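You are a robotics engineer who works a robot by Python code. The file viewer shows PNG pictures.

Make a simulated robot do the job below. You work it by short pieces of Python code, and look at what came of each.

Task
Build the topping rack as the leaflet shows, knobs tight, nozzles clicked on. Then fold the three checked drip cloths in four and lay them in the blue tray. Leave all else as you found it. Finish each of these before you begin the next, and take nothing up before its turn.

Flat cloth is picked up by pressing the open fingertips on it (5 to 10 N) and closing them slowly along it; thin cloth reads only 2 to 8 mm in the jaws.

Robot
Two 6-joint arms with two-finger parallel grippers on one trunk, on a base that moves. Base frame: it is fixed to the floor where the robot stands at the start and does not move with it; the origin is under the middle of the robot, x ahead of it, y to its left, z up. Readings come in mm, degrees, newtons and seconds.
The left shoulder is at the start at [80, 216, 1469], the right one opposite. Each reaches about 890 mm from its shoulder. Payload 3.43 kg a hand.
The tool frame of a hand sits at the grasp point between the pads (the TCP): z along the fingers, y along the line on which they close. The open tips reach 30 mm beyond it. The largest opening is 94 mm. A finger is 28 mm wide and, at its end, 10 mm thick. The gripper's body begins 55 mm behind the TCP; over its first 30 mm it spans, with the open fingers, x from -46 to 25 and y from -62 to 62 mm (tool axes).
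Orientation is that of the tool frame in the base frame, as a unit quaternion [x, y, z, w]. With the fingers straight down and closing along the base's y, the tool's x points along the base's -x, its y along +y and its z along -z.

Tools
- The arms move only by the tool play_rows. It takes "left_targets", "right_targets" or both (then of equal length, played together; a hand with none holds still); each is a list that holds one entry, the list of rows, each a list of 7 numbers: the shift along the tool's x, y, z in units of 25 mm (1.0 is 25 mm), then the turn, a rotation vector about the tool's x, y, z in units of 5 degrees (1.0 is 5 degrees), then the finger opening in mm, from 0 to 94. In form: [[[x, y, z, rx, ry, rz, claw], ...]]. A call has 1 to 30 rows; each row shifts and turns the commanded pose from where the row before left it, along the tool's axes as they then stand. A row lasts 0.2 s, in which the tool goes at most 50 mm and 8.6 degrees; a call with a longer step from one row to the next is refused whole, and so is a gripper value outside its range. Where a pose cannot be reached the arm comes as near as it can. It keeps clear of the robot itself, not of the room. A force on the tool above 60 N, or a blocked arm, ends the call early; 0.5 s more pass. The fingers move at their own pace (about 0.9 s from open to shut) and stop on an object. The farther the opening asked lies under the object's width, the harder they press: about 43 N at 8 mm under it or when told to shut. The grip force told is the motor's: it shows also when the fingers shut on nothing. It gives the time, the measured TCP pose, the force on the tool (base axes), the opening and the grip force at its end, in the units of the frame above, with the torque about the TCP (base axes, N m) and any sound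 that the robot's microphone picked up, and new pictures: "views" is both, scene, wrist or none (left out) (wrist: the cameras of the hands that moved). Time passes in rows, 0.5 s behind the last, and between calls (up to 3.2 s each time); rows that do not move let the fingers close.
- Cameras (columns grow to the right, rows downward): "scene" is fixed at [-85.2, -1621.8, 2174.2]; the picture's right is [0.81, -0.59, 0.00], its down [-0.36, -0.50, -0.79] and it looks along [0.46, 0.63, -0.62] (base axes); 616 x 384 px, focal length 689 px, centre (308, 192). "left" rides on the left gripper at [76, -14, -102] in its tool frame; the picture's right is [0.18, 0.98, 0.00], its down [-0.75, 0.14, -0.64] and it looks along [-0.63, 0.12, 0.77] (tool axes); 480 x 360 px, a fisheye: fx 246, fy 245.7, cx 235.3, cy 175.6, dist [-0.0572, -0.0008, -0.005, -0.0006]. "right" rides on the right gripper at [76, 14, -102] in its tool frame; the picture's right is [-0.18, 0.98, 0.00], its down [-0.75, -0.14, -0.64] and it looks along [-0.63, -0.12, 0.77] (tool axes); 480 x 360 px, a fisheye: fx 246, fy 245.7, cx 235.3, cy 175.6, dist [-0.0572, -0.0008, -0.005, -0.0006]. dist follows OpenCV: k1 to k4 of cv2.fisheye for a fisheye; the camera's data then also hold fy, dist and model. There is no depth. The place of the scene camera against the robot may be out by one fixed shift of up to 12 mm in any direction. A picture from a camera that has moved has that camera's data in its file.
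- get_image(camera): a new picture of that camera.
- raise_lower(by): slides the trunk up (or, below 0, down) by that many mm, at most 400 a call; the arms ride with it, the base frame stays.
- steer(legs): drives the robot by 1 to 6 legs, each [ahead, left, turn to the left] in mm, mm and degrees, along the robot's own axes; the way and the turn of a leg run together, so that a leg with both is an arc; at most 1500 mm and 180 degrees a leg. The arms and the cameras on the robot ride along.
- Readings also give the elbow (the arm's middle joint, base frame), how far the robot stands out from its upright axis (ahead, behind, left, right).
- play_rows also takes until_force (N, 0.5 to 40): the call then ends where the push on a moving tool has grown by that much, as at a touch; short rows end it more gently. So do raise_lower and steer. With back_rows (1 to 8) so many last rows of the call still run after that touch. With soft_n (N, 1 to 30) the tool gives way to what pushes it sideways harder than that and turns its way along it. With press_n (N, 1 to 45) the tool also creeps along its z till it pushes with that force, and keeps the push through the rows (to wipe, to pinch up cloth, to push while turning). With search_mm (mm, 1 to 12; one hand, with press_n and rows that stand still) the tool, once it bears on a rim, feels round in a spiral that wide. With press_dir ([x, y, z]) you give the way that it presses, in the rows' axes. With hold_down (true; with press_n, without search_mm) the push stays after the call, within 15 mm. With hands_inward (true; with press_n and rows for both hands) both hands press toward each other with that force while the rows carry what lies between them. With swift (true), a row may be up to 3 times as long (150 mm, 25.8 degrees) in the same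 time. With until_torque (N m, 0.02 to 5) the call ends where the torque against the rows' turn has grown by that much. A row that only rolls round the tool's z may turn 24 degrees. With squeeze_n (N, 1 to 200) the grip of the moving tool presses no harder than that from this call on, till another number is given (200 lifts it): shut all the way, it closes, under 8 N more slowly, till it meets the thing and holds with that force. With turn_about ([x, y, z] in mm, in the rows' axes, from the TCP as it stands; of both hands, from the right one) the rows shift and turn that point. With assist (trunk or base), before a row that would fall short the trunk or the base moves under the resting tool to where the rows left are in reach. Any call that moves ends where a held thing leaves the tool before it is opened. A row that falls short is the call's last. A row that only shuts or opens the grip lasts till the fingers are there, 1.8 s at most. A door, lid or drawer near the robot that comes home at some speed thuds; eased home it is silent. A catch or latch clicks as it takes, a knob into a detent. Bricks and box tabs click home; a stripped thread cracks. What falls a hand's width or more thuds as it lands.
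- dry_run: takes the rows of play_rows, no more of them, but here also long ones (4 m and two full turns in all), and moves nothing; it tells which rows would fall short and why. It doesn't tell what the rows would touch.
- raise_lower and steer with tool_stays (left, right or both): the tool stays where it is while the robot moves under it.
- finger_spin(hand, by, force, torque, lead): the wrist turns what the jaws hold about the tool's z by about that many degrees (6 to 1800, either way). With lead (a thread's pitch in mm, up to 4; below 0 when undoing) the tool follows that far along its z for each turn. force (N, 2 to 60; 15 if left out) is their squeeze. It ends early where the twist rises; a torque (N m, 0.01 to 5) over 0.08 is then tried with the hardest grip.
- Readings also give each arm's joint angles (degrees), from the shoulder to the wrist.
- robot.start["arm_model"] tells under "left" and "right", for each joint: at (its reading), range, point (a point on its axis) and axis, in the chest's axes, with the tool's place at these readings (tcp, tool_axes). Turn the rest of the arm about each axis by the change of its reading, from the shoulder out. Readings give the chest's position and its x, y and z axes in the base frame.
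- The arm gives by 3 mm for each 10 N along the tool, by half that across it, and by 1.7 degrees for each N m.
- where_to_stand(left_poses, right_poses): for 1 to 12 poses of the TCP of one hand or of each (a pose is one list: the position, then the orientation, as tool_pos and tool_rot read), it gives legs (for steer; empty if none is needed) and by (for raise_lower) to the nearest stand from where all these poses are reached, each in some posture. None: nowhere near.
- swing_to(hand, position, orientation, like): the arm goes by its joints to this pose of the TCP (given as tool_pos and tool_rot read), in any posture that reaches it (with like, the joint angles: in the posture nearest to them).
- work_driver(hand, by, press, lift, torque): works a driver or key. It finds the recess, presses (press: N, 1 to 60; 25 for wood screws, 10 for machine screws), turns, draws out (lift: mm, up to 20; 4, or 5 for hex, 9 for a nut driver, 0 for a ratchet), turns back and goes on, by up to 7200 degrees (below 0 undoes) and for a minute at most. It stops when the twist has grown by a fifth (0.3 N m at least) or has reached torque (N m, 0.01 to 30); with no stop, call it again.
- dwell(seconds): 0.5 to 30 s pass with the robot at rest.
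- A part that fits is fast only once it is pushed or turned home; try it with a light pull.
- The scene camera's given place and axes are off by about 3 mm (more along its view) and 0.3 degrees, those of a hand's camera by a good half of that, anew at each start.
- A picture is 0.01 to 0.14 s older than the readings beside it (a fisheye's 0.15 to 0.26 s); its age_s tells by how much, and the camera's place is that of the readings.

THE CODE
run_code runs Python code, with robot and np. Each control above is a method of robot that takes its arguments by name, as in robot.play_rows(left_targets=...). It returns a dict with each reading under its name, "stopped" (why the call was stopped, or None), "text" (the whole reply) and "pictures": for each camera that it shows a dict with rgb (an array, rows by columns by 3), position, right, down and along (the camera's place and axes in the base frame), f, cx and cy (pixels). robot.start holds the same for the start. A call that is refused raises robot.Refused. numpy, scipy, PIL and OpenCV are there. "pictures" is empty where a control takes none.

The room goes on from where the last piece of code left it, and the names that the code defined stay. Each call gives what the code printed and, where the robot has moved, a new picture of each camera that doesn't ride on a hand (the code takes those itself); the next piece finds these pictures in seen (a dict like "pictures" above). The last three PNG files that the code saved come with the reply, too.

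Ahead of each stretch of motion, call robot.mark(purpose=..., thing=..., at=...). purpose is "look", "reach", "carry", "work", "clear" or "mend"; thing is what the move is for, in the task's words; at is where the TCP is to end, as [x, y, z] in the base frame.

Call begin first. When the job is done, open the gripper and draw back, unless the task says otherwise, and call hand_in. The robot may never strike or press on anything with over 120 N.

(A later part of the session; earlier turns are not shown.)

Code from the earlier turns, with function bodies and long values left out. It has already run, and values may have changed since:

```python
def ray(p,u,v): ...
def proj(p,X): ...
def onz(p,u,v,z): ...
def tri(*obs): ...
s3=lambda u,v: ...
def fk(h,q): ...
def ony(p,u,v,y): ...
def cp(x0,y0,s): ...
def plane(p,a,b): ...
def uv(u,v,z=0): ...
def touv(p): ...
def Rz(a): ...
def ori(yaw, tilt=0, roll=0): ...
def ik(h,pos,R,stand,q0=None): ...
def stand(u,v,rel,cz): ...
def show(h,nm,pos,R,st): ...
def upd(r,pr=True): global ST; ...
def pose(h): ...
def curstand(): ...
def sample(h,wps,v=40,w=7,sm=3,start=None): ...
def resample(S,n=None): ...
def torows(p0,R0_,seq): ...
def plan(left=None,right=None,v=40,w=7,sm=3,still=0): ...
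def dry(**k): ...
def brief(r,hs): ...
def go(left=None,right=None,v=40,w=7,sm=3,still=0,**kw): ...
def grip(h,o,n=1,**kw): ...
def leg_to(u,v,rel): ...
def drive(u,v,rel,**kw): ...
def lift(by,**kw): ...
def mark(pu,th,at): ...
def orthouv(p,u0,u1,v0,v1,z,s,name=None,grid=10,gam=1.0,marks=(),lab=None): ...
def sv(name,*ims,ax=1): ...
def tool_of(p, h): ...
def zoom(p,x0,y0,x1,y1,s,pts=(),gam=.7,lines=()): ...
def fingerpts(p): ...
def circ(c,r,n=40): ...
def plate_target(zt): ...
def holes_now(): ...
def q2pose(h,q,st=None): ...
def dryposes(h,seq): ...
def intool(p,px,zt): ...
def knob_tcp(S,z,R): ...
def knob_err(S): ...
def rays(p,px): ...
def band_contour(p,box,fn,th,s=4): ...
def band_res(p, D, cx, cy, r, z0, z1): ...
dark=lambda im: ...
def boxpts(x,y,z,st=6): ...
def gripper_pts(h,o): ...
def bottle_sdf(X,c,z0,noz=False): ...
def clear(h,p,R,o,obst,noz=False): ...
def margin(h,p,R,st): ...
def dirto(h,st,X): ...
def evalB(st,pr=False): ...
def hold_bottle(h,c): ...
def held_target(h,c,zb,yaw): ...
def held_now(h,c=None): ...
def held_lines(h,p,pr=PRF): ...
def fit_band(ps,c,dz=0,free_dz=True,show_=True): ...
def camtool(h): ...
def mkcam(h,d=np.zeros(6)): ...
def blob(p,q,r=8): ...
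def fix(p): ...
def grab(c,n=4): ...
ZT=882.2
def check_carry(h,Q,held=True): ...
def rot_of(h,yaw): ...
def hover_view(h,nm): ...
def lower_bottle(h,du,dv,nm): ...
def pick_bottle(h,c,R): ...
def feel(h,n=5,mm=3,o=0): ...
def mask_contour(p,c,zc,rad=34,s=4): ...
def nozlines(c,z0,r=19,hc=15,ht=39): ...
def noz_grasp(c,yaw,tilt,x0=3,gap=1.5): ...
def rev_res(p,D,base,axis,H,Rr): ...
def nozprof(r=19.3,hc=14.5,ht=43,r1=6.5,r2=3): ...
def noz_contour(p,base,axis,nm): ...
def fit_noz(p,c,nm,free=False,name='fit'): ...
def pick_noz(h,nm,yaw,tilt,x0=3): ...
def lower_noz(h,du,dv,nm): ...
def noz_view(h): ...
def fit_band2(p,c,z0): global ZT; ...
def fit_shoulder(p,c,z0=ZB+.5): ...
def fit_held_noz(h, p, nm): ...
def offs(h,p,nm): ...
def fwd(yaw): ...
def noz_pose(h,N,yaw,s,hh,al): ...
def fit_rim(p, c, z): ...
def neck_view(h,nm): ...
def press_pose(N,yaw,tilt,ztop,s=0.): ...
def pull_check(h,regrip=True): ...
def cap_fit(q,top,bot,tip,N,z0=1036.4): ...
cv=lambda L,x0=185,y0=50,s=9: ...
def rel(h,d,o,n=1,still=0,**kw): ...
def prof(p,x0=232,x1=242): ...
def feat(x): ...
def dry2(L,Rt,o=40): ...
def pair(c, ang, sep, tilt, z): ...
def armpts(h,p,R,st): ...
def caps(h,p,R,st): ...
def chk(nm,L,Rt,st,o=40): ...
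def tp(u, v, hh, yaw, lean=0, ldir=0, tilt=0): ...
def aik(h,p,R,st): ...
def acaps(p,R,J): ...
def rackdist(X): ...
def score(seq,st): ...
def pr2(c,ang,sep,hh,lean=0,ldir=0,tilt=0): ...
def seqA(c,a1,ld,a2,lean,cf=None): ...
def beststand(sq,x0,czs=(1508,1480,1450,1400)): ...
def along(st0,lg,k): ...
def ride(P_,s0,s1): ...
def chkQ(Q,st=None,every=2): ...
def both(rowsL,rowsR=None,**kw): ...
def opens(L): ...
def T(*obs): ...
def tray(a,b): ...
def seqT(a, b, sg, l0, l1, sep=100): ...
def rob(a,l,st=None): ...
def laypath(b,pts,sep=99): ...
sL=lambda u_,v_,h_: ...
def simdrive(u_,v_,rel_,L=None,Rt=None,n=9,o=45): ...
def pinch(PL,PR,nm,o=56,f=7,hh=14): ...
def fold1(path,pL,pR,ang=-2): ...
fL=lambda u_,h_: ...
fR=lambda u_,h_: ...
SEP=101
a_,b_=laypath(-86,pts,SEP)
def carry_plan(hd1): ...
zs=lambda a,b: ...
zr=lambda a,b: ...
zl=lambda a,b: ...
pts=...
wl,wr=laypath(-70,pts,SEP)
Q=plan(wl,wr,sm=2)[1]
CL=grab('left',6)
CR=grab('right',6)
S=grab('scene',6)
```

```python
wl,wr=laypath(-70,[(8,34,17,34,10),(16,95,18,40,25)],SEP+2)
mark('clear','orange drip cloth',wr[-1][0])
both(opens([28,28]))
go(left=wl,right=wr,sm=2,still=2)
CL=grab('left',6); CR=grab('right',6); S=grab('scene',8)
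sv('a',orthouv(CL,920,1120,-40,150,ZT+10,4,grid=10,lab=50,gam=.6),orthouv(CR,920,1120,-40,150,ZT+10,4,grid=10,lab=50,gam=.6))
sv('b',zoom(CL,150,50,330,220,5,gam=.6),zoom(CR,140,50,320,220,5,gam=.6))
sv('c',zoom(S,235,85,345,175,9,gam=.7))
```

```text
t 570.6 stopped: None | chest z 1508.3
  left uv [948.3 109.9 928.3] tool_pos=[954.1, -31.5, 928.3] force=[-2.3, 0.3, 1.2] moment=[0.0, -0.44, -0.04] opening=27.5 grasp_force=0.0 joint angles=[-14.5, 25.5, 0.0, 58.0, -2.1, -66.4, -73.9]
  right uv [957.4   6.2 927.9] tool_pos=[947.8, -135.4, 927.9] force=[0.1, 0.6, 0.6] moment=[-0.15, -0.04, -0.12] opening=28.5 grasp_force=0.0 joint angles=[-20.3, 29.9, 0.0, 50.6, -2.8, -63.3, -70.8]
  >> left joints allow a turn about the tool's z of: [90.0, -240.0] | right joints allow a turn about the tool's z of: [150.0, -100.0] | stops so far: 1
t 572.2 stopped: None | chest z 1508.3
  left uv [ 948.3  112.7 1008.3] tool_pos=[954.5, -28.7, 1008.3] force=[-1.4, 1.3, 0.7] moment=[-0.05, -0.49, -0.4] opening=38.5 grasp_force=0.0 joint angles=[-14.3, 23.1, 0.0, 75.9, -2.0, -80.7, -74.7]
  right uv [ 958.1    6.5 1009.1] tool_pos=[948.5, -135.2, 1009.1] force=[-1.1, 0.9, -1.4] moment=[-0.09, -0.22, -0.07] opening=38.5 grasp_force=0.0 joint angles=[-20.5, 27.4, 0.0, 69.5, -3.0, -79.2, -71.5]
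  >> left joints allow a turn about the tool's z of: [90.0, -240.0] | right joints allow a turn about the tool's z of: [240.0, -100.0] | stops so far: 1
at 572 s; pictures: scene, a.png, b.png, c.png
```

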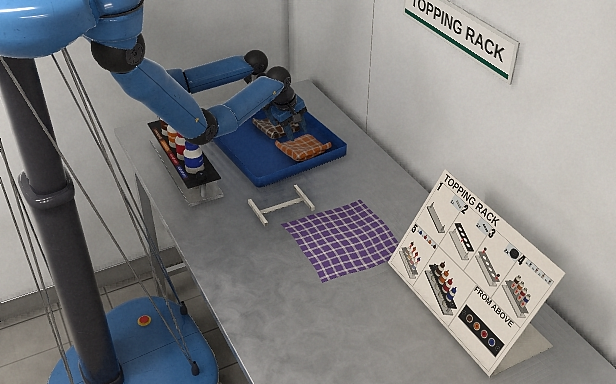

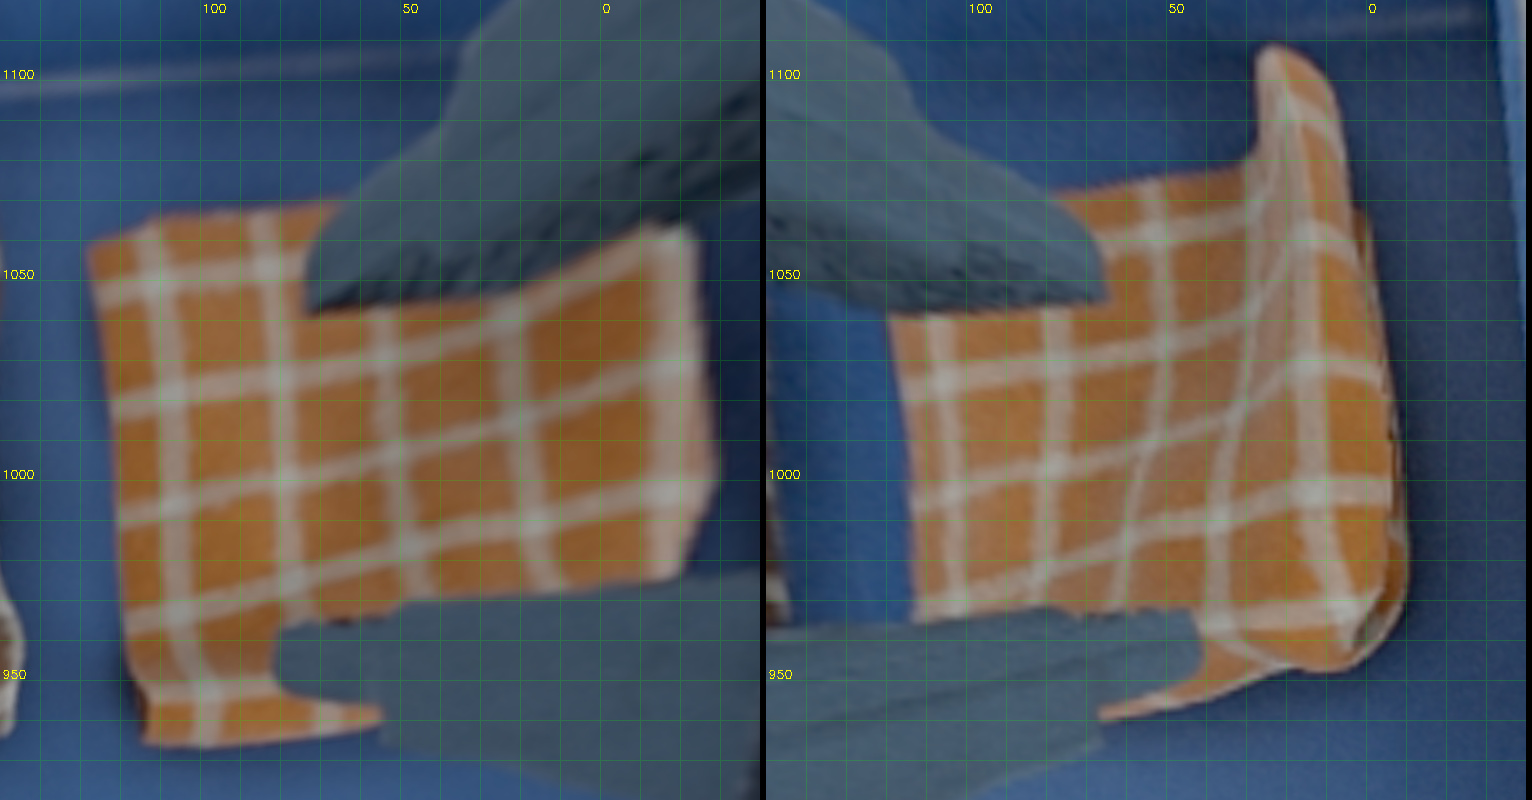

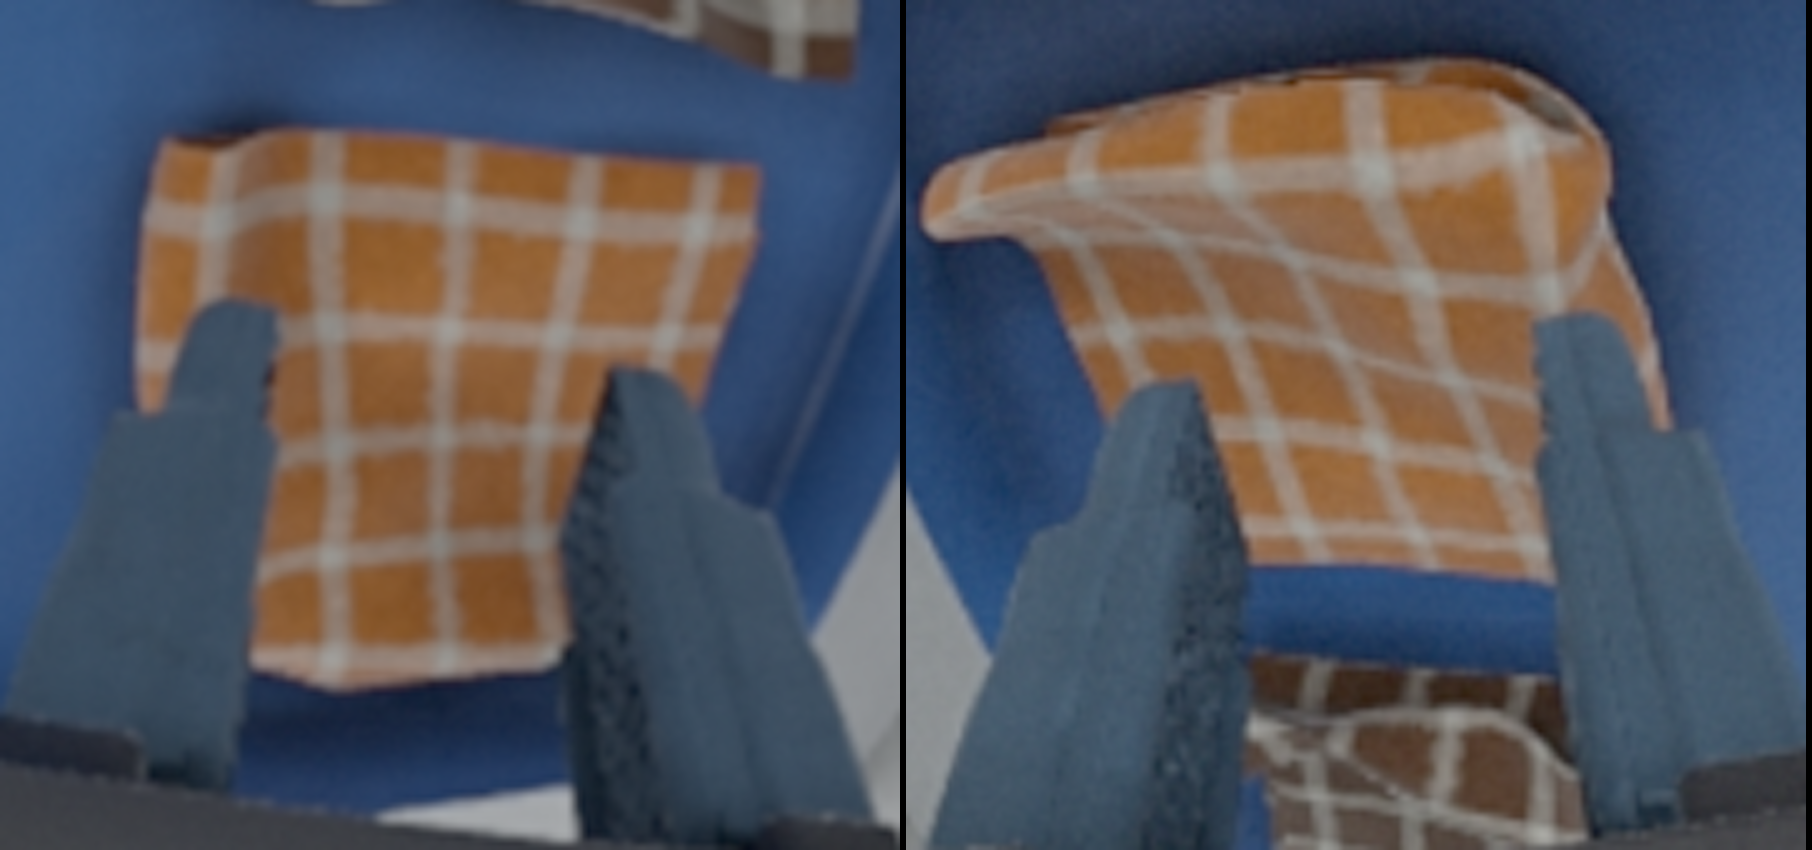

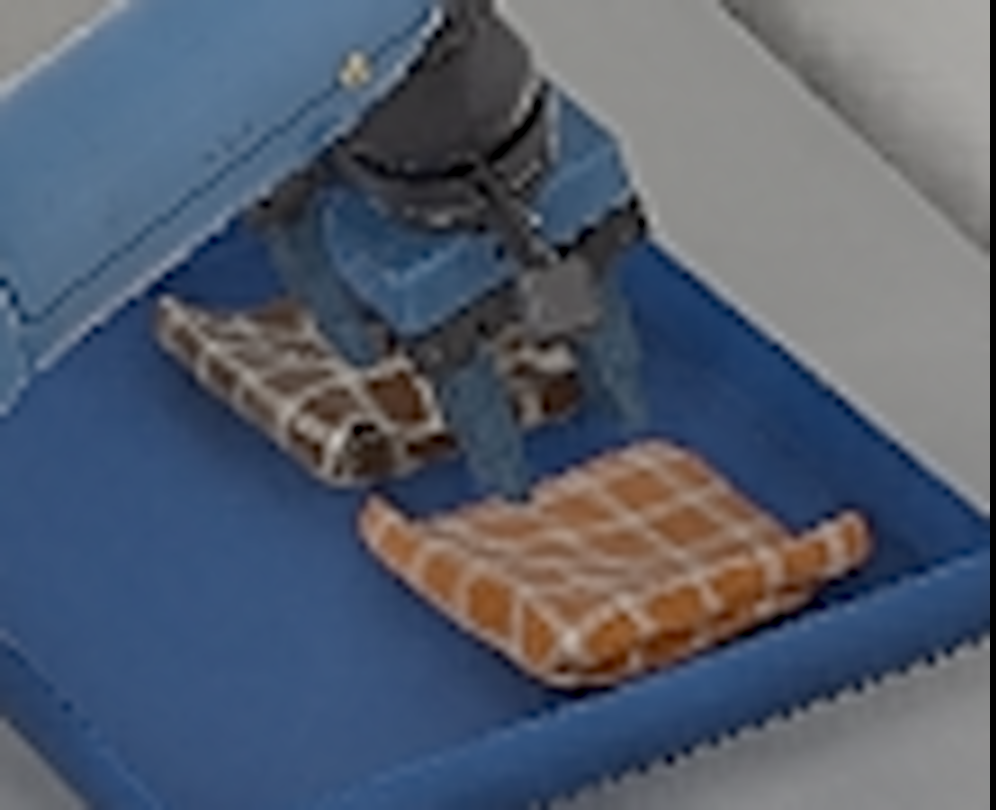

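```python
zl=lambda a,b:(CL,150+(a+.5)/5-.5,50+(b+.5)/5-.5); zr=lambda a,b:(CR,140+(a-906+.5)/5-.5,50+(b+.5)/5-.5); zs=lambda a,b:(S,235+(a+.5)/9-.5,85+(b+.5)/9-.5)
print('tip',T(zr(935,225),zs(855,512)))
print('x1',T(zr(1372,172),zl(335,660)))
print('x2',T(zr(1220,178),zl(447,658)))
print('x3',T(zr(1085,188),zl(548,652)))
print('x4',T(zr(1428,285),zl(335,555)))
print('x5',T(zr(1377,440),zl(455,328)),T(zr(1270,428),zl(563,335)))
print('fold L',T(zl(165,140),zs(372,497)))
print('corner',T(zr(1525,140),zs(572,637)))
```

```text
tip (array([1086.5,   13.2,   30.3]), [[-0.0, -0.1], [-0.9, -0.6]])
x1 (array([988.3,   3.3,  31.2]), [[1.4, -0.2], [0.8, 0.2]])
x2 (array([1015.7,    4. ,   32.3]), [[1.7, -0.4], [0.9, 0.3]])
x3 (array([1042.9,    4.9,   32.6]), [[2.4, -0.7], [1.4, 0.5]])
x4 (array([983.3,  29.2,  24.7]), [[0.3, 0.0], [0.2, 0.1]])
x5 (array([1002.9,   78.1,    8.5]), [[0.8, -0.1], [0.6, 0.2]]) (array([1029.1,   78.4,    7.2]), [[0.6, -0.1], [0.4, 0.2]])
fold L (array([933.1, 117.2,  18.8]), [[0.3, 0.1], [-3.2, 0.5]])
corner (array([964.7,  -0.2,  22.9]), [[-0.0, -0.1], [-0.8, -0.5]])
at 572 s; pictures: none, as the robot has not moved
```

```python
def seqP(phi,cf):
    c=np.array([911,-386.]); cf=np.array(cf,float); d=-np.array([np.cos(np.radians(phi)),np.sin(np.radians(phi))])
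    return [pr2(c,-2,215,0),pr2(c,-2,215,70),pr2(c-[15,0],-2,215,120,7,180),pr2(cf-d*90,phi,215,139,10,180+phi),pr2(cf+d*45,phi,215,12,20,180+phi),pr2(cf+d*80,phi,215,14,20,180+phi),pr2(cf,phi-90,102,0,tilt=3),pr2(cf,phi-90,102,60,tilt=3),pr2(cf,phi-84,102,130,6,100+phi,tilt=3)]
for phi in (15,25,35,45):
    for cf in ((790,-420),(760,-450),(800,-470)):
        print(phi,cf,end=' '); beststand(seqP(phi,cf),(330,-330,-10),czs=(1508,))
```

```text
15 (790, -420)   cz 1508 base 321 -256 hd -9.8 margin 4.3 8rj6
15 (760, -450)   cz 1508 base 335 -331 hd -13.0 margin 3.0 8rj6
15 (800, -470)   cz 1508 base 331 -294 hd -11.9 margin 4.6 8rj6
25 (790, -420)   cz 1508 base 333 -321 hd -11.3 margin 4.7 8rj6
25 (760, -450)   cz 1508 base 335 -403 hd -9.7 margin 3.3 8rj6
25 (800, -470)   cz 1508 base 333 -359 hd -10.3 margin 4.9 8rj6
35 (790, -420)   cz 1508 base 325 -447 hd -2.8 margin 5.2 8rj6
35 (760, -450)   cz 1508 base 335 -465 hd -4.7 margin 3.9 8rj6
35 (800, -470)   cz 1508 base 335 -469 hd -3.5 margin 5.0 0rj4lo
45 (790, -420)   cz 1508 base 321 -527 hd 6.5 margin 5.9 3lj6
45 (760, -450)   cz 1508 base 335 -544 hd 4.0 margin 4.4 8lj6
45 (800, -470)   cz 1508 base 335 -559 hd 6.7 margin 5.5 8rj6
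at 572 s; pictures: none, as the robot has not moved
```

```python
print(score(seqP(25,(800,-450)),stand(329,-340,-11,1508)))
simdrive(329,-340,-11)
```

```text
(np.float64(3.7293741495675583), '0rj4lo')
[  20.6 -333.3  -14.3]
[330. -10.] [([948.0, 113.0, 1008.0], 46), ([958.0, 6.0, 1009.0], 118)]
[334. -51.] [([956.0, 52.0, 1008.0], 48), ([963.0, -55.0, 1009.0], 158)]
[337. -93.] [([962.0, -9.0, 1008.0], 54), ([965.0, -116.0, 1009.0], 200)]
[ 339. -135.] [([966.0, -70.0, 1008.0], 50), ([966.0, -177.0, 1009.0], 226)]
[ 339. -176.] [([968.0, -132.0, 1008.0], 64), ([965.0, -238.0, 1009.0], 234)]
[ 338. -218.] [([968.0, -193.0, 1008.0], 87), ([962.0, -300.0, 1009.0], 192)]
[ 336. -260.] [([967.0, -254.0, 1008.0], 123), ([957.0, -361.0, 1009.0], 158)]
[ 333. -301.] [([963.0, -316.0, 1008.0], 164), ([950.0, -422.0, 1009.0], 105)]
[ 328. -343.] [([957.0, -377.0, 1008.0], 139), ([941.0, -482.0, 1009.0], 72)]
at 572 s; pictures: none, as the robot has not moved
```

```python
HL=tp(911,-280,75,-92); HR=tp(904,-495,75,88)
mark('reach','purple drip cloth',HR[0])
drive(328,-345,-11)
wl=[(*HL,56)]; wr=[(*HR,56)]
Q=dry(left=wl,right=wr); chkQ(Q)
print(score(seqP(25,(800,-450)),curstand()))
```

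```text
t 574.7 stopped: None | chest z 1508.3
  left uv [ 959.6 -366.5 1008.1] tool_pos=[894.9, -504.3, 1008.1] force=[-0.7, 1.1, 1.3] moment=[-0.21, -0.3, -0.11] opening=38.5 grasp_force=0.1 joint angles=[-14.2, 23.1, 0.0, 75.9, -2.0, -80.6, -74.7]
  right uv [ 943.7 -471.7 1008.9] tool_pos=[863.6, -606.0, 1008.9] force=[-1.1, 0.3, -1.3] moment=[-0.14, -0.3, 0.17] opening=38.5 grasp_force=0.1 joint angles=[-20.5, 27.2, 0.0, 69.6, -2.9, -78.8, -71.4]
  >> stops so far: 1
base uv [ 330.4 -341.1] rel -10.2
rows 5
every row is in reach
margin (np.float64(15.914886211155178), '4lj6') gripper-obst [152.  71.] gripper-gripper 25
(np.float64(5.076476432614413), '5lj1')
at 575 s; pictures: scene
```

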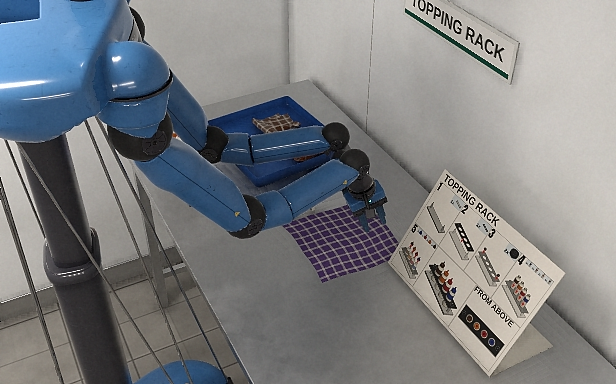

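```python
go(left=wl,right=wr,v=30,still=2)
CL=grab('left',6); CR=grab('right',6)
sv('a',orthouv(CL,750,1070,-390,-200,ZT+1.5,3,grid=10,lab=50),orthouv(CR,750,1070,-560,-380,ZT+1.5,3,grid=10,lab=50))
chk('pick',tp(911,-280,0,-92),tp(904,-495,0,88),curstand(),56)
```

```text
t 576.5 stopped: None | chest z 1508.3
  left uv [ 910.2 -283.1  987.5] tool_pos=[858.4, -414.5, 987.5] force=[0.2, 0.3, 1.3] moment=[0.0, -0.23, -0.09] opening=54.5 grasp_force=0.0 joint angles=[-6.6, 21.0, 0.0, 77.3, -0.2, -98.3, -74.7]
  right uv [ 903.6 -497.8  987.2] tool_pos=[820.1, -625.9, 987.2] force=[0.5, -0.1, -0.4] moment=[0.14, 0.2, -0.09] opening=54.5 grasp_force=0.1 joint angles=[-17.7, 31.3, 0.0, 60.7, 0.1, -92.0, -80.9]
  >> left joints allow a turn about the tool's z of: [90.0, -240.0] | right joints allow a turn about the tool's z of: [250.0, -90.0] | stops so far: 1
pick       | l j=[-6, 23, 61, 0, -84, -75] e=0 obst=180 | r j=[-18, 36, 39, 0, -75, -80] e=0 obst=37 | arms 125 grip 115
at 577 s; pictures: scene, a.png
```

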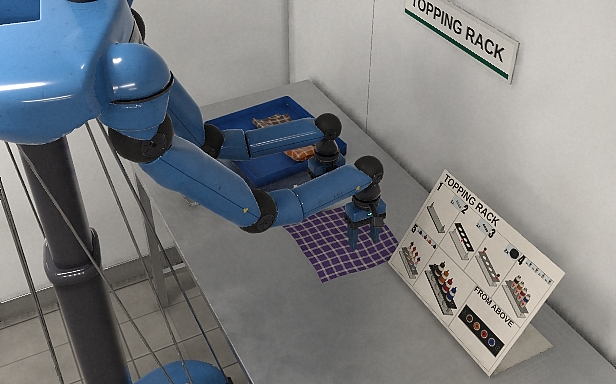

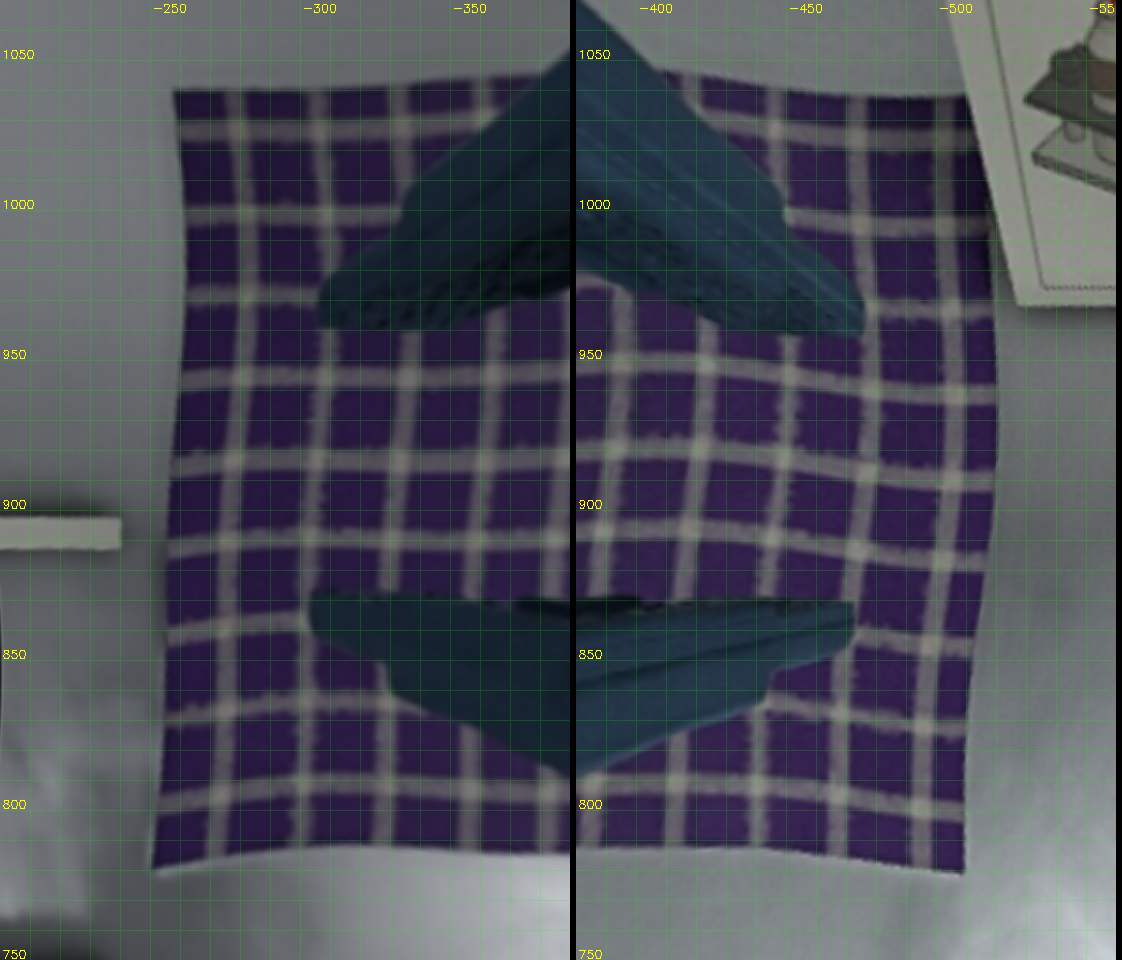

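```python
pL=np.array([912.3,-280.]); pR=np.array([905.5,-495.])
pinch(tp(*pL,4,-92),tp(*pR,4,88),'purple drip cloth')
CL=grab('left',4); CR=grab('right',4)
sv('a',orthouv(CL,750,1070,-390,-200,ZT+1.5,3,grid=10,lab=50,gam=.7),orthouv(CR,750,1070,-560,-380,ZT+1.5,3,grid=10,lab=50,gam=.7))
```

```text
t 578.3 stopped: None | chest z 1508.3
  left uv [ 913.  -279.8  916. ] tool_pos=[861.6, -411.7, 916.0] force=[-0.9, 0.1, 1.5] moment=[-0.17, -0.29, 0.06] opening=54.5 grasp_force=0.1 joint angles=[-6.2, 22.6, 0.0, 62.0, -0.2, -84.7, -75.6]
  right uv [ 905.4 -494.9  915.7] tool_pos=[822.3, -623.3, 915.7] force=[-0.4, -0.3, -0.2] moment=[-0.18, -0.06, 0.08] opening=54.5 grasp_force=0.0 joint angles=[-18.0, 35.9, 0.0, 39.6, 0.1, -75.4, -80.6]
  >> left joints allow a turn about the tool's z of: [90.0, -240.0] | right joints allow a turn about the tool's z of: [250.0, -90.0] | stops so far: 1
t 581.2 stopped: None | chest z 1508.3
  left uv [ 912.7 -280.   912. ] tool_pos=[861.3, -411.8, 912.0] force=[-0.7, 0.8, 5.3] moment=[-0.48, -0.34, -0.07] opening=1.5 grasp_force=38.6 joint angles=[-6.0, 22.8, 0.0, 60.8, 0.0, -83.4, -75.9]
  right uv [ 906.5 -494.3  911.4] tool_pos=[823.5, -622.9, 911.4] force=[-0.3, -1.0, 8.8] moment=[0.08, -0.07, -0.04] opening=2.4 grasp_force=38.4 joint angles=[-18.1, 37.1, 0.0, 36.4, -0.1, -73.2, -80.4]
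  >> left joints allow a turn about the tool's z of: [90.0, -240.0] | right joints allow a turn about the tool's z of: [250.0, -90.0] | stops so far: 1
at 581 s; pictures: scene, a.png
```

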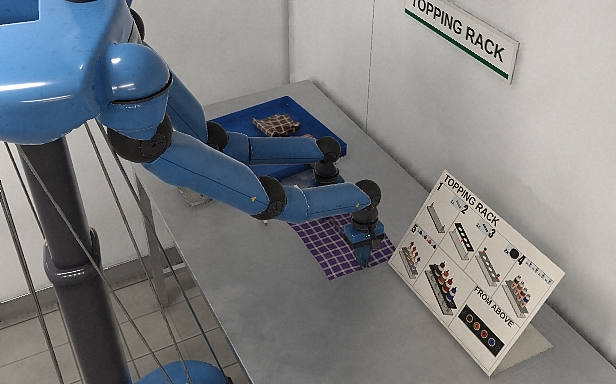

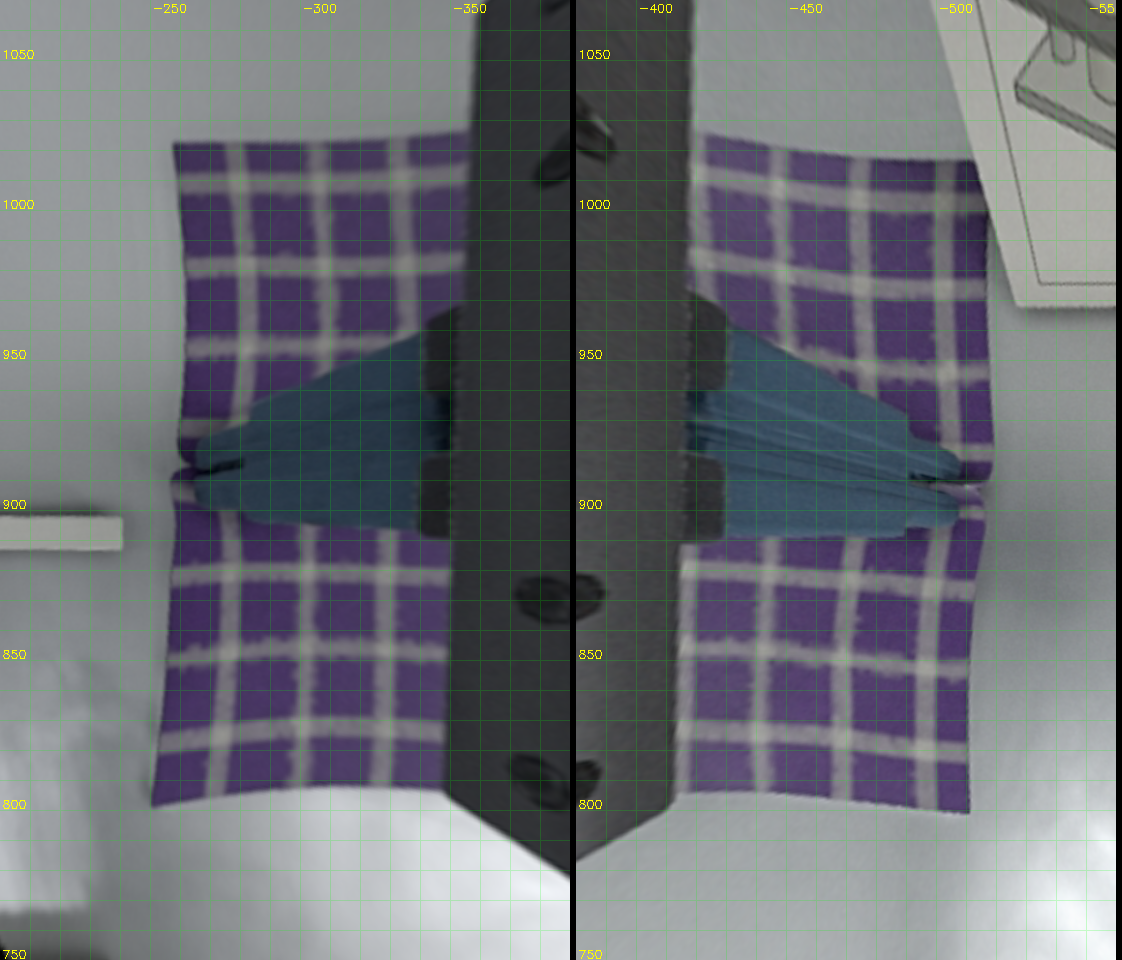

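```python
PHI=25; cf=np.array([795,-450.]); dphi=np.array([np.cos(np.radians(PHI)),np.sin(np.radians(PHI))]); SP1=214
def fpath(pts):
    W=[(pr2(cf+dphi*s,PHI,SP1,h_,le,180+PHI),o_,sp) for s,h_,le,o_,sp in pts]
    return [(*w[0],o_,sp) for w,o_,sp in W],[(*w[1],o_,sp) for w,o_,sp in W]
c=np.array([909.5,-387.2]); A=[pr2(c,-1.7,SP1,50,1,180),pr2(c-[4,3],1,SP1,128,6,180),pr2(c-[16,14],13,SP1-1,140,8,193)]
a_,b_=fpath([(88,140,10,0,14)])
wl=[(*A[0][0],0,16),(*A[1][0],0,22),(*A[2][0],0,16)]+a_; wr=[(*A[0][1],0,16),(*A[1][1],0,22),(*A[2][1],0,16)]+b_
Q=plan(wl,wr,w=5,sm=2)[1]; chkQ(Q)
mark('work','purple drip cloth',wr[-1][0])
go(left=wl,right=wr,w=5,sm=2,still=3)
CL=grab('left',4); CR=grab('right',4)
sv('a',zoom(CL,170,30,290,210,5,gam=.7),zoom(CR,190,30,310,210,5,gam=.7))
```

```text
margin (np.float64(5.72604545780986), '13lj6') gripper-obst [207.  48.] gripper-gripper 107
t 584.7 stopped: None | chest z 1508.3
  left uv [ 825.5 -318.3 1048.4] tool_pos=[769.4, -436.8, 1048.4] force=[-1.0, 1.9, 1.2] moment=[-0.43, -0.34, -0.24] opening=1.5 grasp_force=38.4 joint angles=[-18.5, 8.7, 0.0, 105.2, -8.5, -108.2, -39.1]
  right uv [ 915.5 -512.9 1047.7] tool_pos=[829.6, -642.6, 1047.7] force=[-0.8, -0.3, -0.9] moment=[-0.09, 0.18, -0.11] opening=2.4 grasp_force=38.7 joint angles=[-14.7, 27.5, 0.0, 77.5, 3.6, -95.9, -109.8]
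  >> left joints allow a turn about the tool's z of: [130.0, -210.0] | right joints allow a turn about the tool's z of: [280.0, -60.0] | stops so far: 1
at 586 s; pictures: scene, a.png
```

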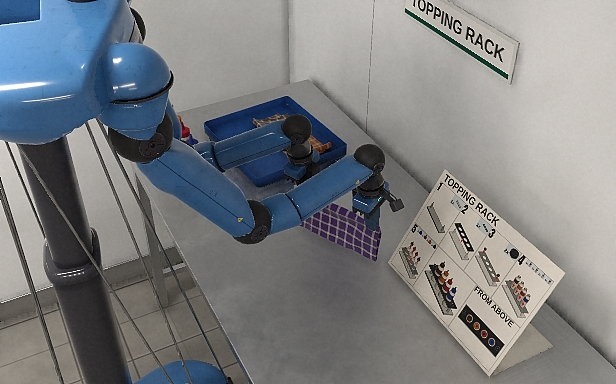

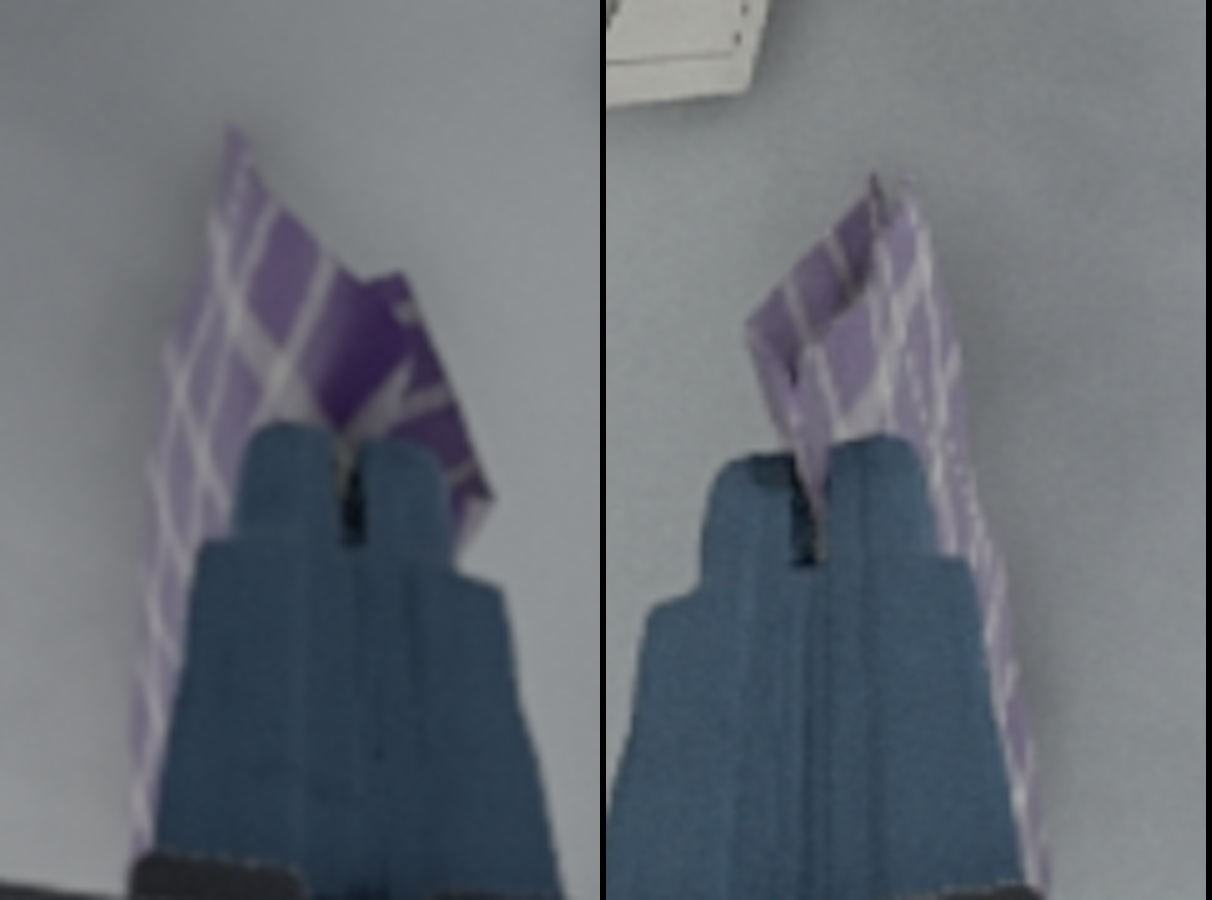

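```python
CL=grab('left',6); CR=grab('right',6); S=grab('scene',8)
sv('a',zoom(CL,170,30,300,210,6,gam=.55),zoom(S,290,170,400,275,9,gam=.7))
```

```text
at 586 s; pictures: a.png
```

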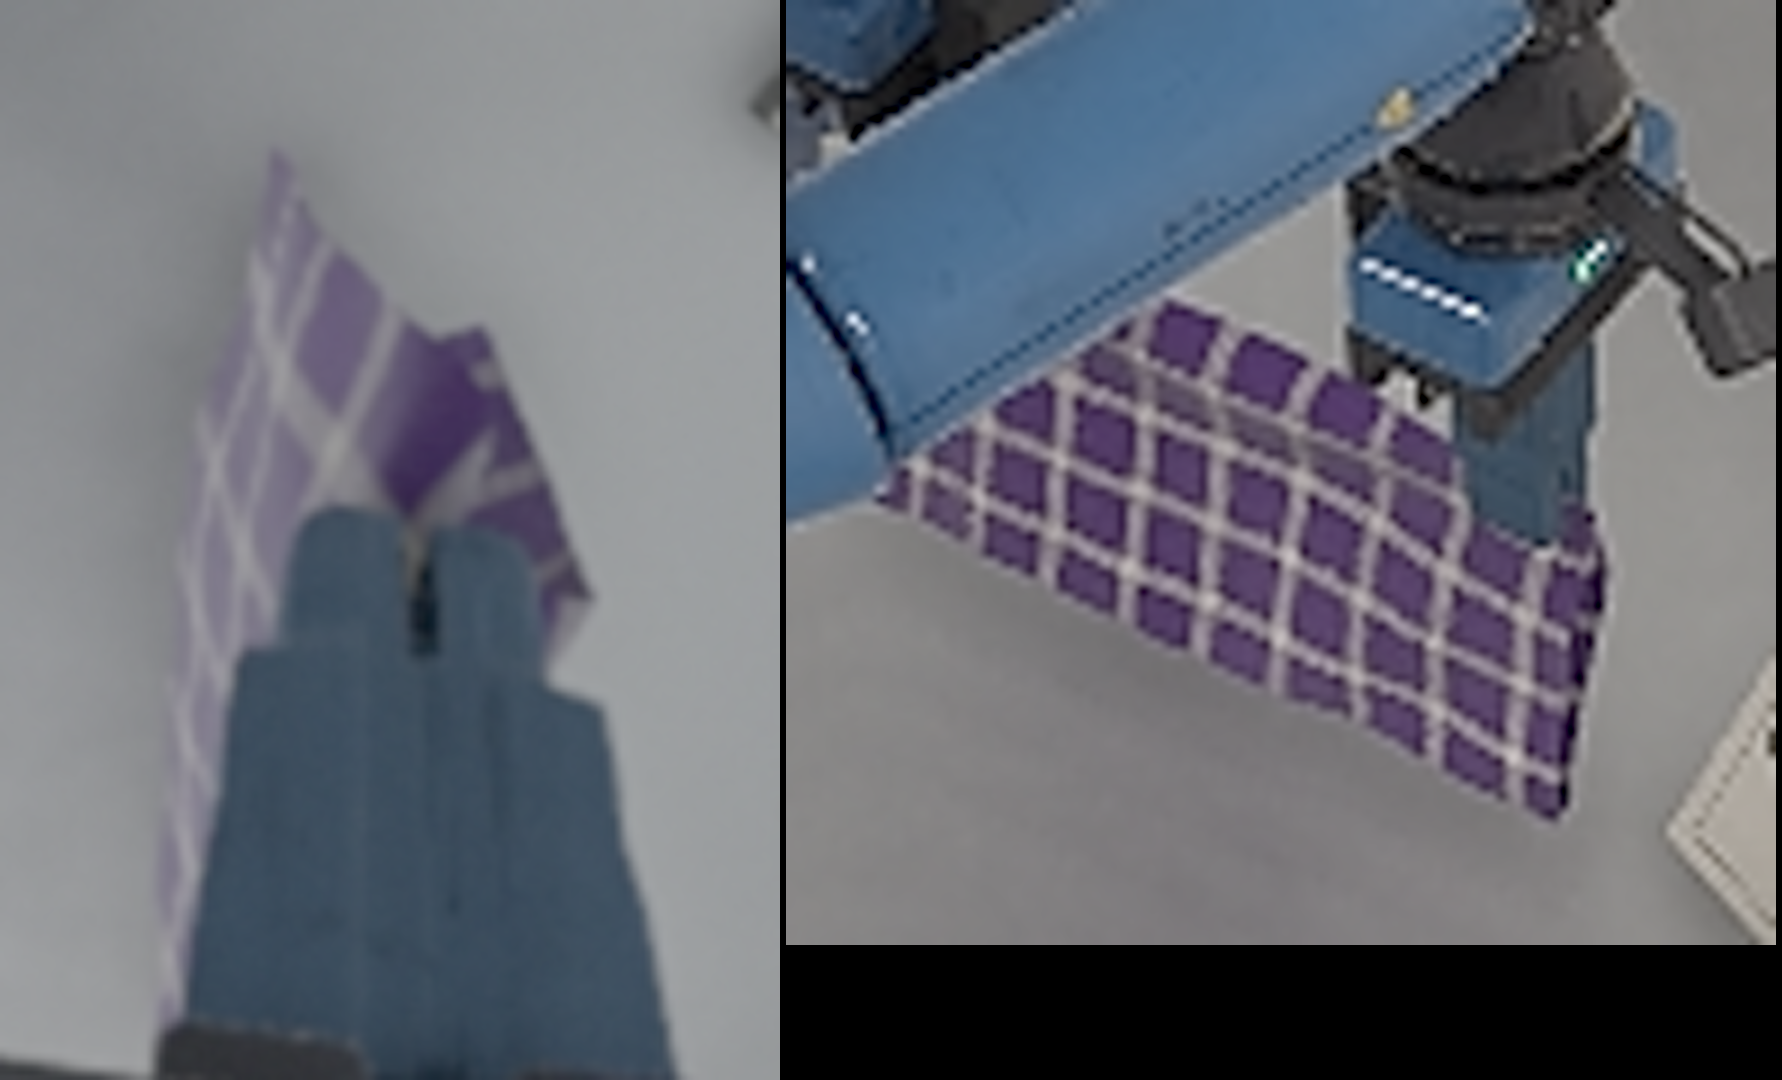

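```python
wl,wr=fpath([(72,126,12,0,14),(34,103,14,0,18),(-8,61,17,0,18),(-37,23,19,0,14),(-48,12,20,0,8)])
Q=plan(wl,wr,sm=2)[1]; chkQ(Q)
mark('work','purple drip cloth',wr[-1][0])
go(left=wl,right=wr,sm=2,still=2)
CL=grab('left',4); CR=grab('right',4); S=grab('scene',6)
sv('a',orthouv(CL,660,880,-460,-270,ZT+2,3.5,grid=10,lab=50,gam=.7),orthouv(CR,740,960,-630,-440,ZT+2,3.5,grid=10,lab=50,gam=.7))
sv('b',zoom(CL,200,70,380,240,5,gam=.6),zoom(S,260,190,380,310,7,gam=.7))
```

```text
margin (np.float64(6.77678140731453), '0lj6') gripper-obst [236. 113.] gripper-gripper 114
t 589.2 stopped: None | chest z 1508.3
  left uv [ 696.9 -377.5  922.5] tool_pos=[633.4, -476.4, 922.5] force=[-0.7, 0.7, -0.6] moment=[-0.06, -0.27, -0.05] opening=1.5 grasp_force=38.3 joint angles=[-44.7, -5.1, 0.0, 96.5, -20.0, -87.7, -9.7]
  right uv [ 787.  -571.4  923.2] tool_pos=[693.9, -681.4, 923.2] force=[0.4, 0.9, -0.6] moment=[-0.05, 0.25, 0.02] opening=2.4 grasp_force=38.8 joint angles=[-4.9, 0.1, 0.0, 91.2, 10.2, -74.0, -121.6]
  >> left joints allow a turn about the tool's z of: [160.0, -180.0] | right joints allow a turn about the tool's z of: [290.0, -50.0] | stops so far: 1
at 589 s; pictures: scene, a.png, b.png
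```

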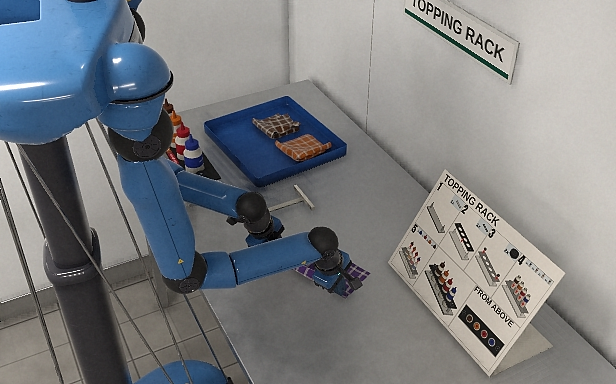

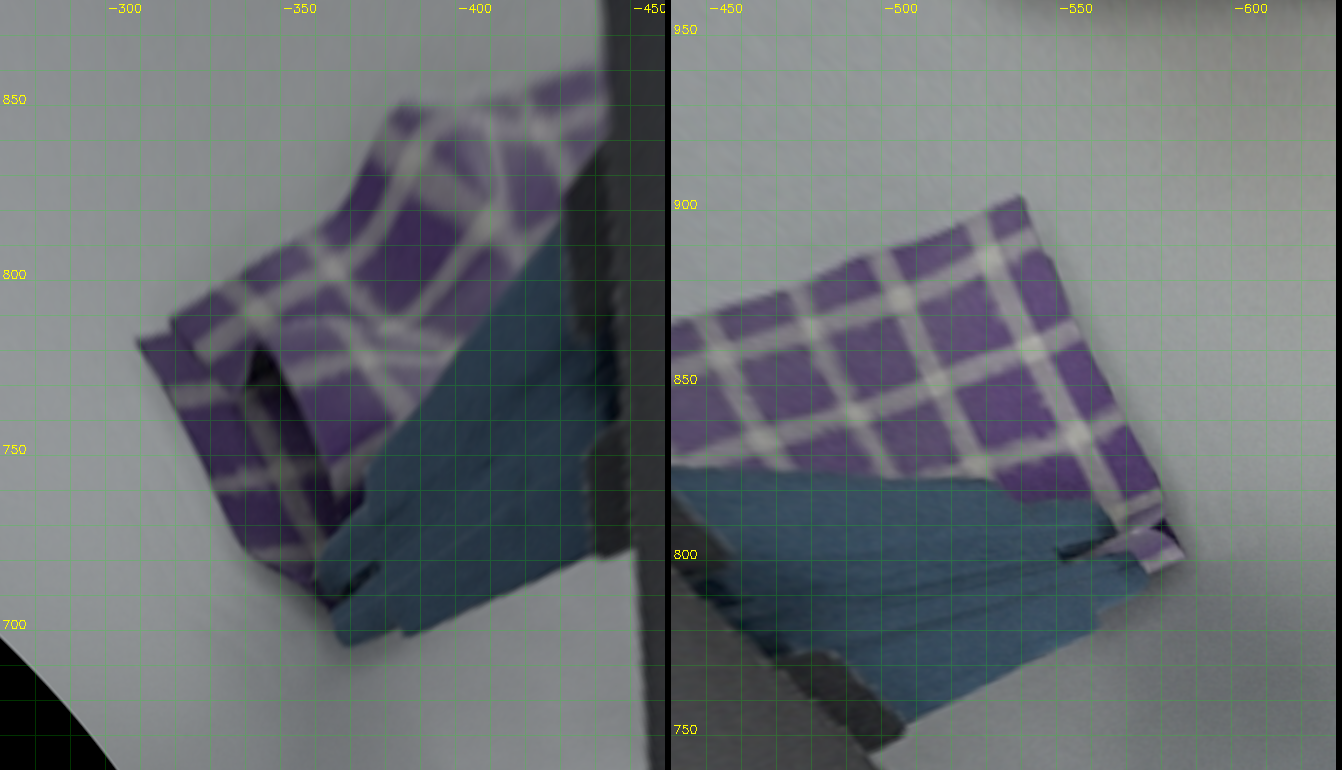

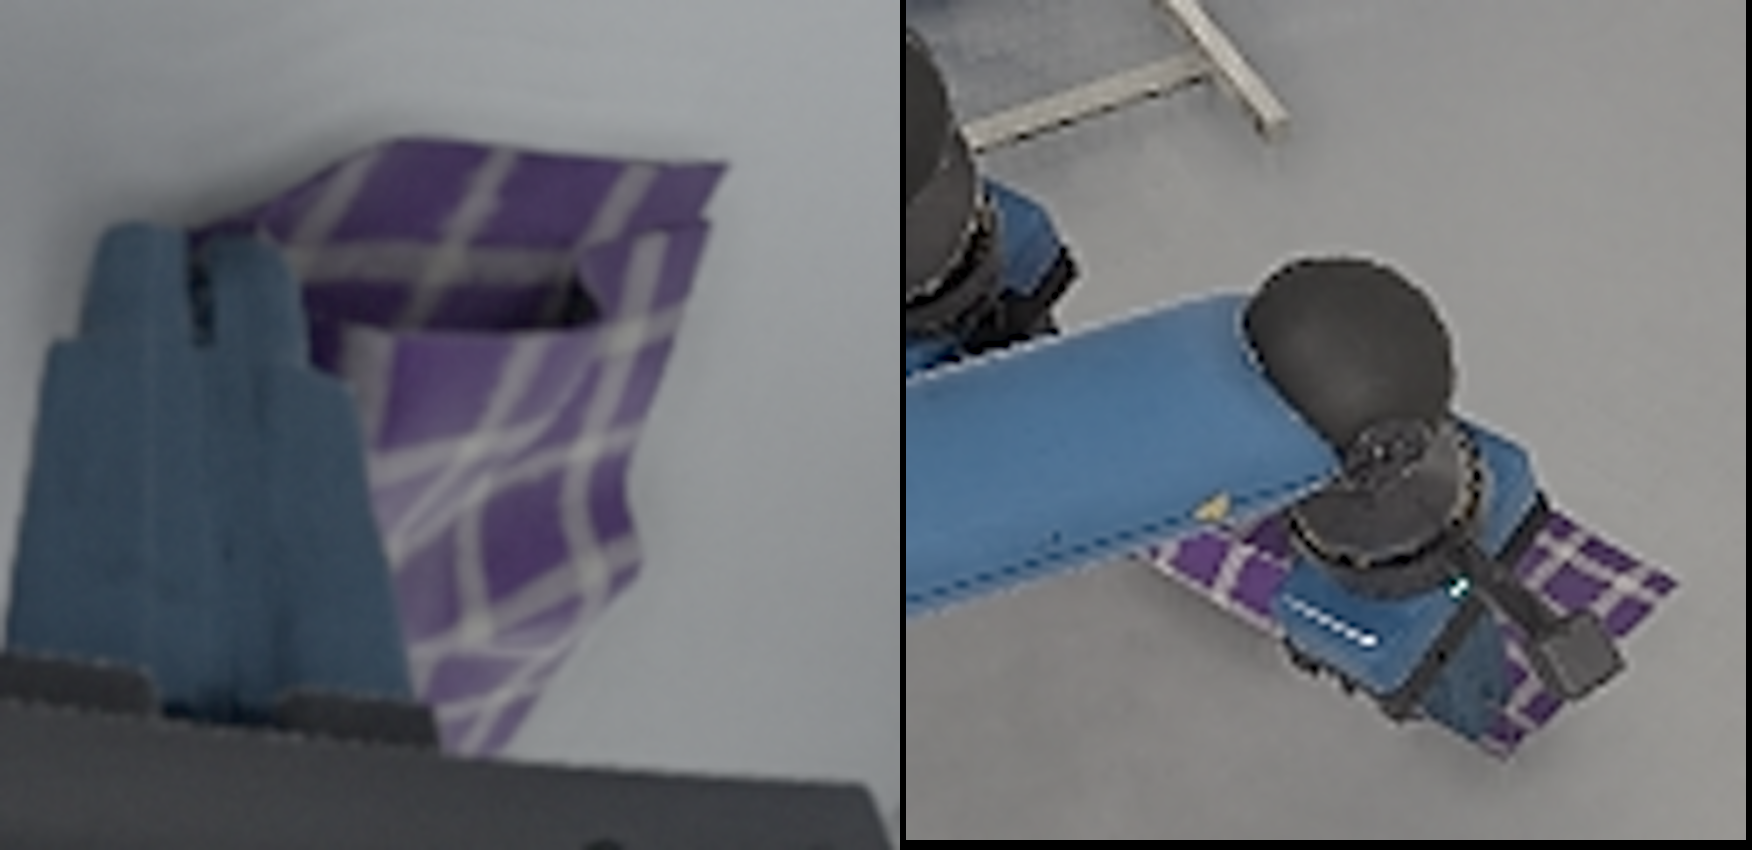

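```python
wl,wr=fpath([(-74,12,22,24,10),(-86,16,21,24,10),(-86,55,16,34,20)])
Q=plan(wl,wr,sm=2)[1]; chkQ(Q)
mark('clear','purple drip cloth',wr[-1][0])
both(opens([24]))
go(left=wl,right=wr,sm=2,still=2)
CL=grab('left',4); CR=grab('right',4); S=grab('scene',6)
sv('a',orthouv(CL,660,880,-460,-270,ZT+2,3.5,grid=10,lab=50,gam=.7),orthouv(CR,740,960,-630,-440,ZT+2,3.5,grid=10,lab=50,gam=.7))
sv('b',zoom(CL,200,70,380,240,5,gam=.6),zoom(S,260,190,380,310,7,gam=.7))
```

```text
margin (np.float64(3.5815753901163134), '3lj1') gripper-obst [242. 169.] gripper-gripper 114
t 590.0 stopped: None | chest z 1508.3
  left uv [ 697.1 -377.6  922.2] tool_pos=[633.6, -476.5, 922.2] force=[-0.7, 0.7, -1.5] moment=[-0.07, -0.28, -0.04] opening=24.5 grasp_force=0.0 joint angles=[-44.6, -5.0, 0.0, 96.4, -20.0, -87.7, -9.7]
  right uv [ 787.3 -571.4  923. ] tool_pos=[694.2, -681.5, 923.0] force=[0.0, 0.8, -0.5] moment=[-0.01, 0.16, 0.09] opening=24.4 grasp_force=0.1 joint angles=[-4.9, 0.1, 0.0, 91.1, 10.2, -74.0, -121.6]
  >> left joints allow a turn about the tool's z of: [160.0, -180.0] | right joints allow a turn about the tool's z of: [290.0, -50.0] | stops so far: 1
t 592.6 stopped: None | chest z 1508.3
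  left uv [ 664.8 -393.3  965.5] tool_pos=[599.4, -487.2, 965.5] force=[-1.5, 1.6, 0.3] moment=[-0.32, -0.37, -0.2] opening=34.5 grasp_force=0.1 joint angles=[-48.3, -5.5, 0.0, 105.5, -16.0, -97.9, -8.8]
  right uv [ 754.5 -587.1  965.5] tool_pos=[659.4, -692.2, 965.5] force=[-0.1, -1.1, -1.7] moment=[0.09, 0.01, 0.05] opening=34.4 grasp_force=0.0 joint angles=[-2.7, -2.9, 0.0, 102.9, 8.7, -86.5, -122.3]
  >> left joints allow a turn about the tool's z of: [160.0, -180.0] | right joints allow a turn about the tool's z of: [290.0, -50.0] | stops so far: 1
at 593 s; pictures: scene, a.png, b.png
```

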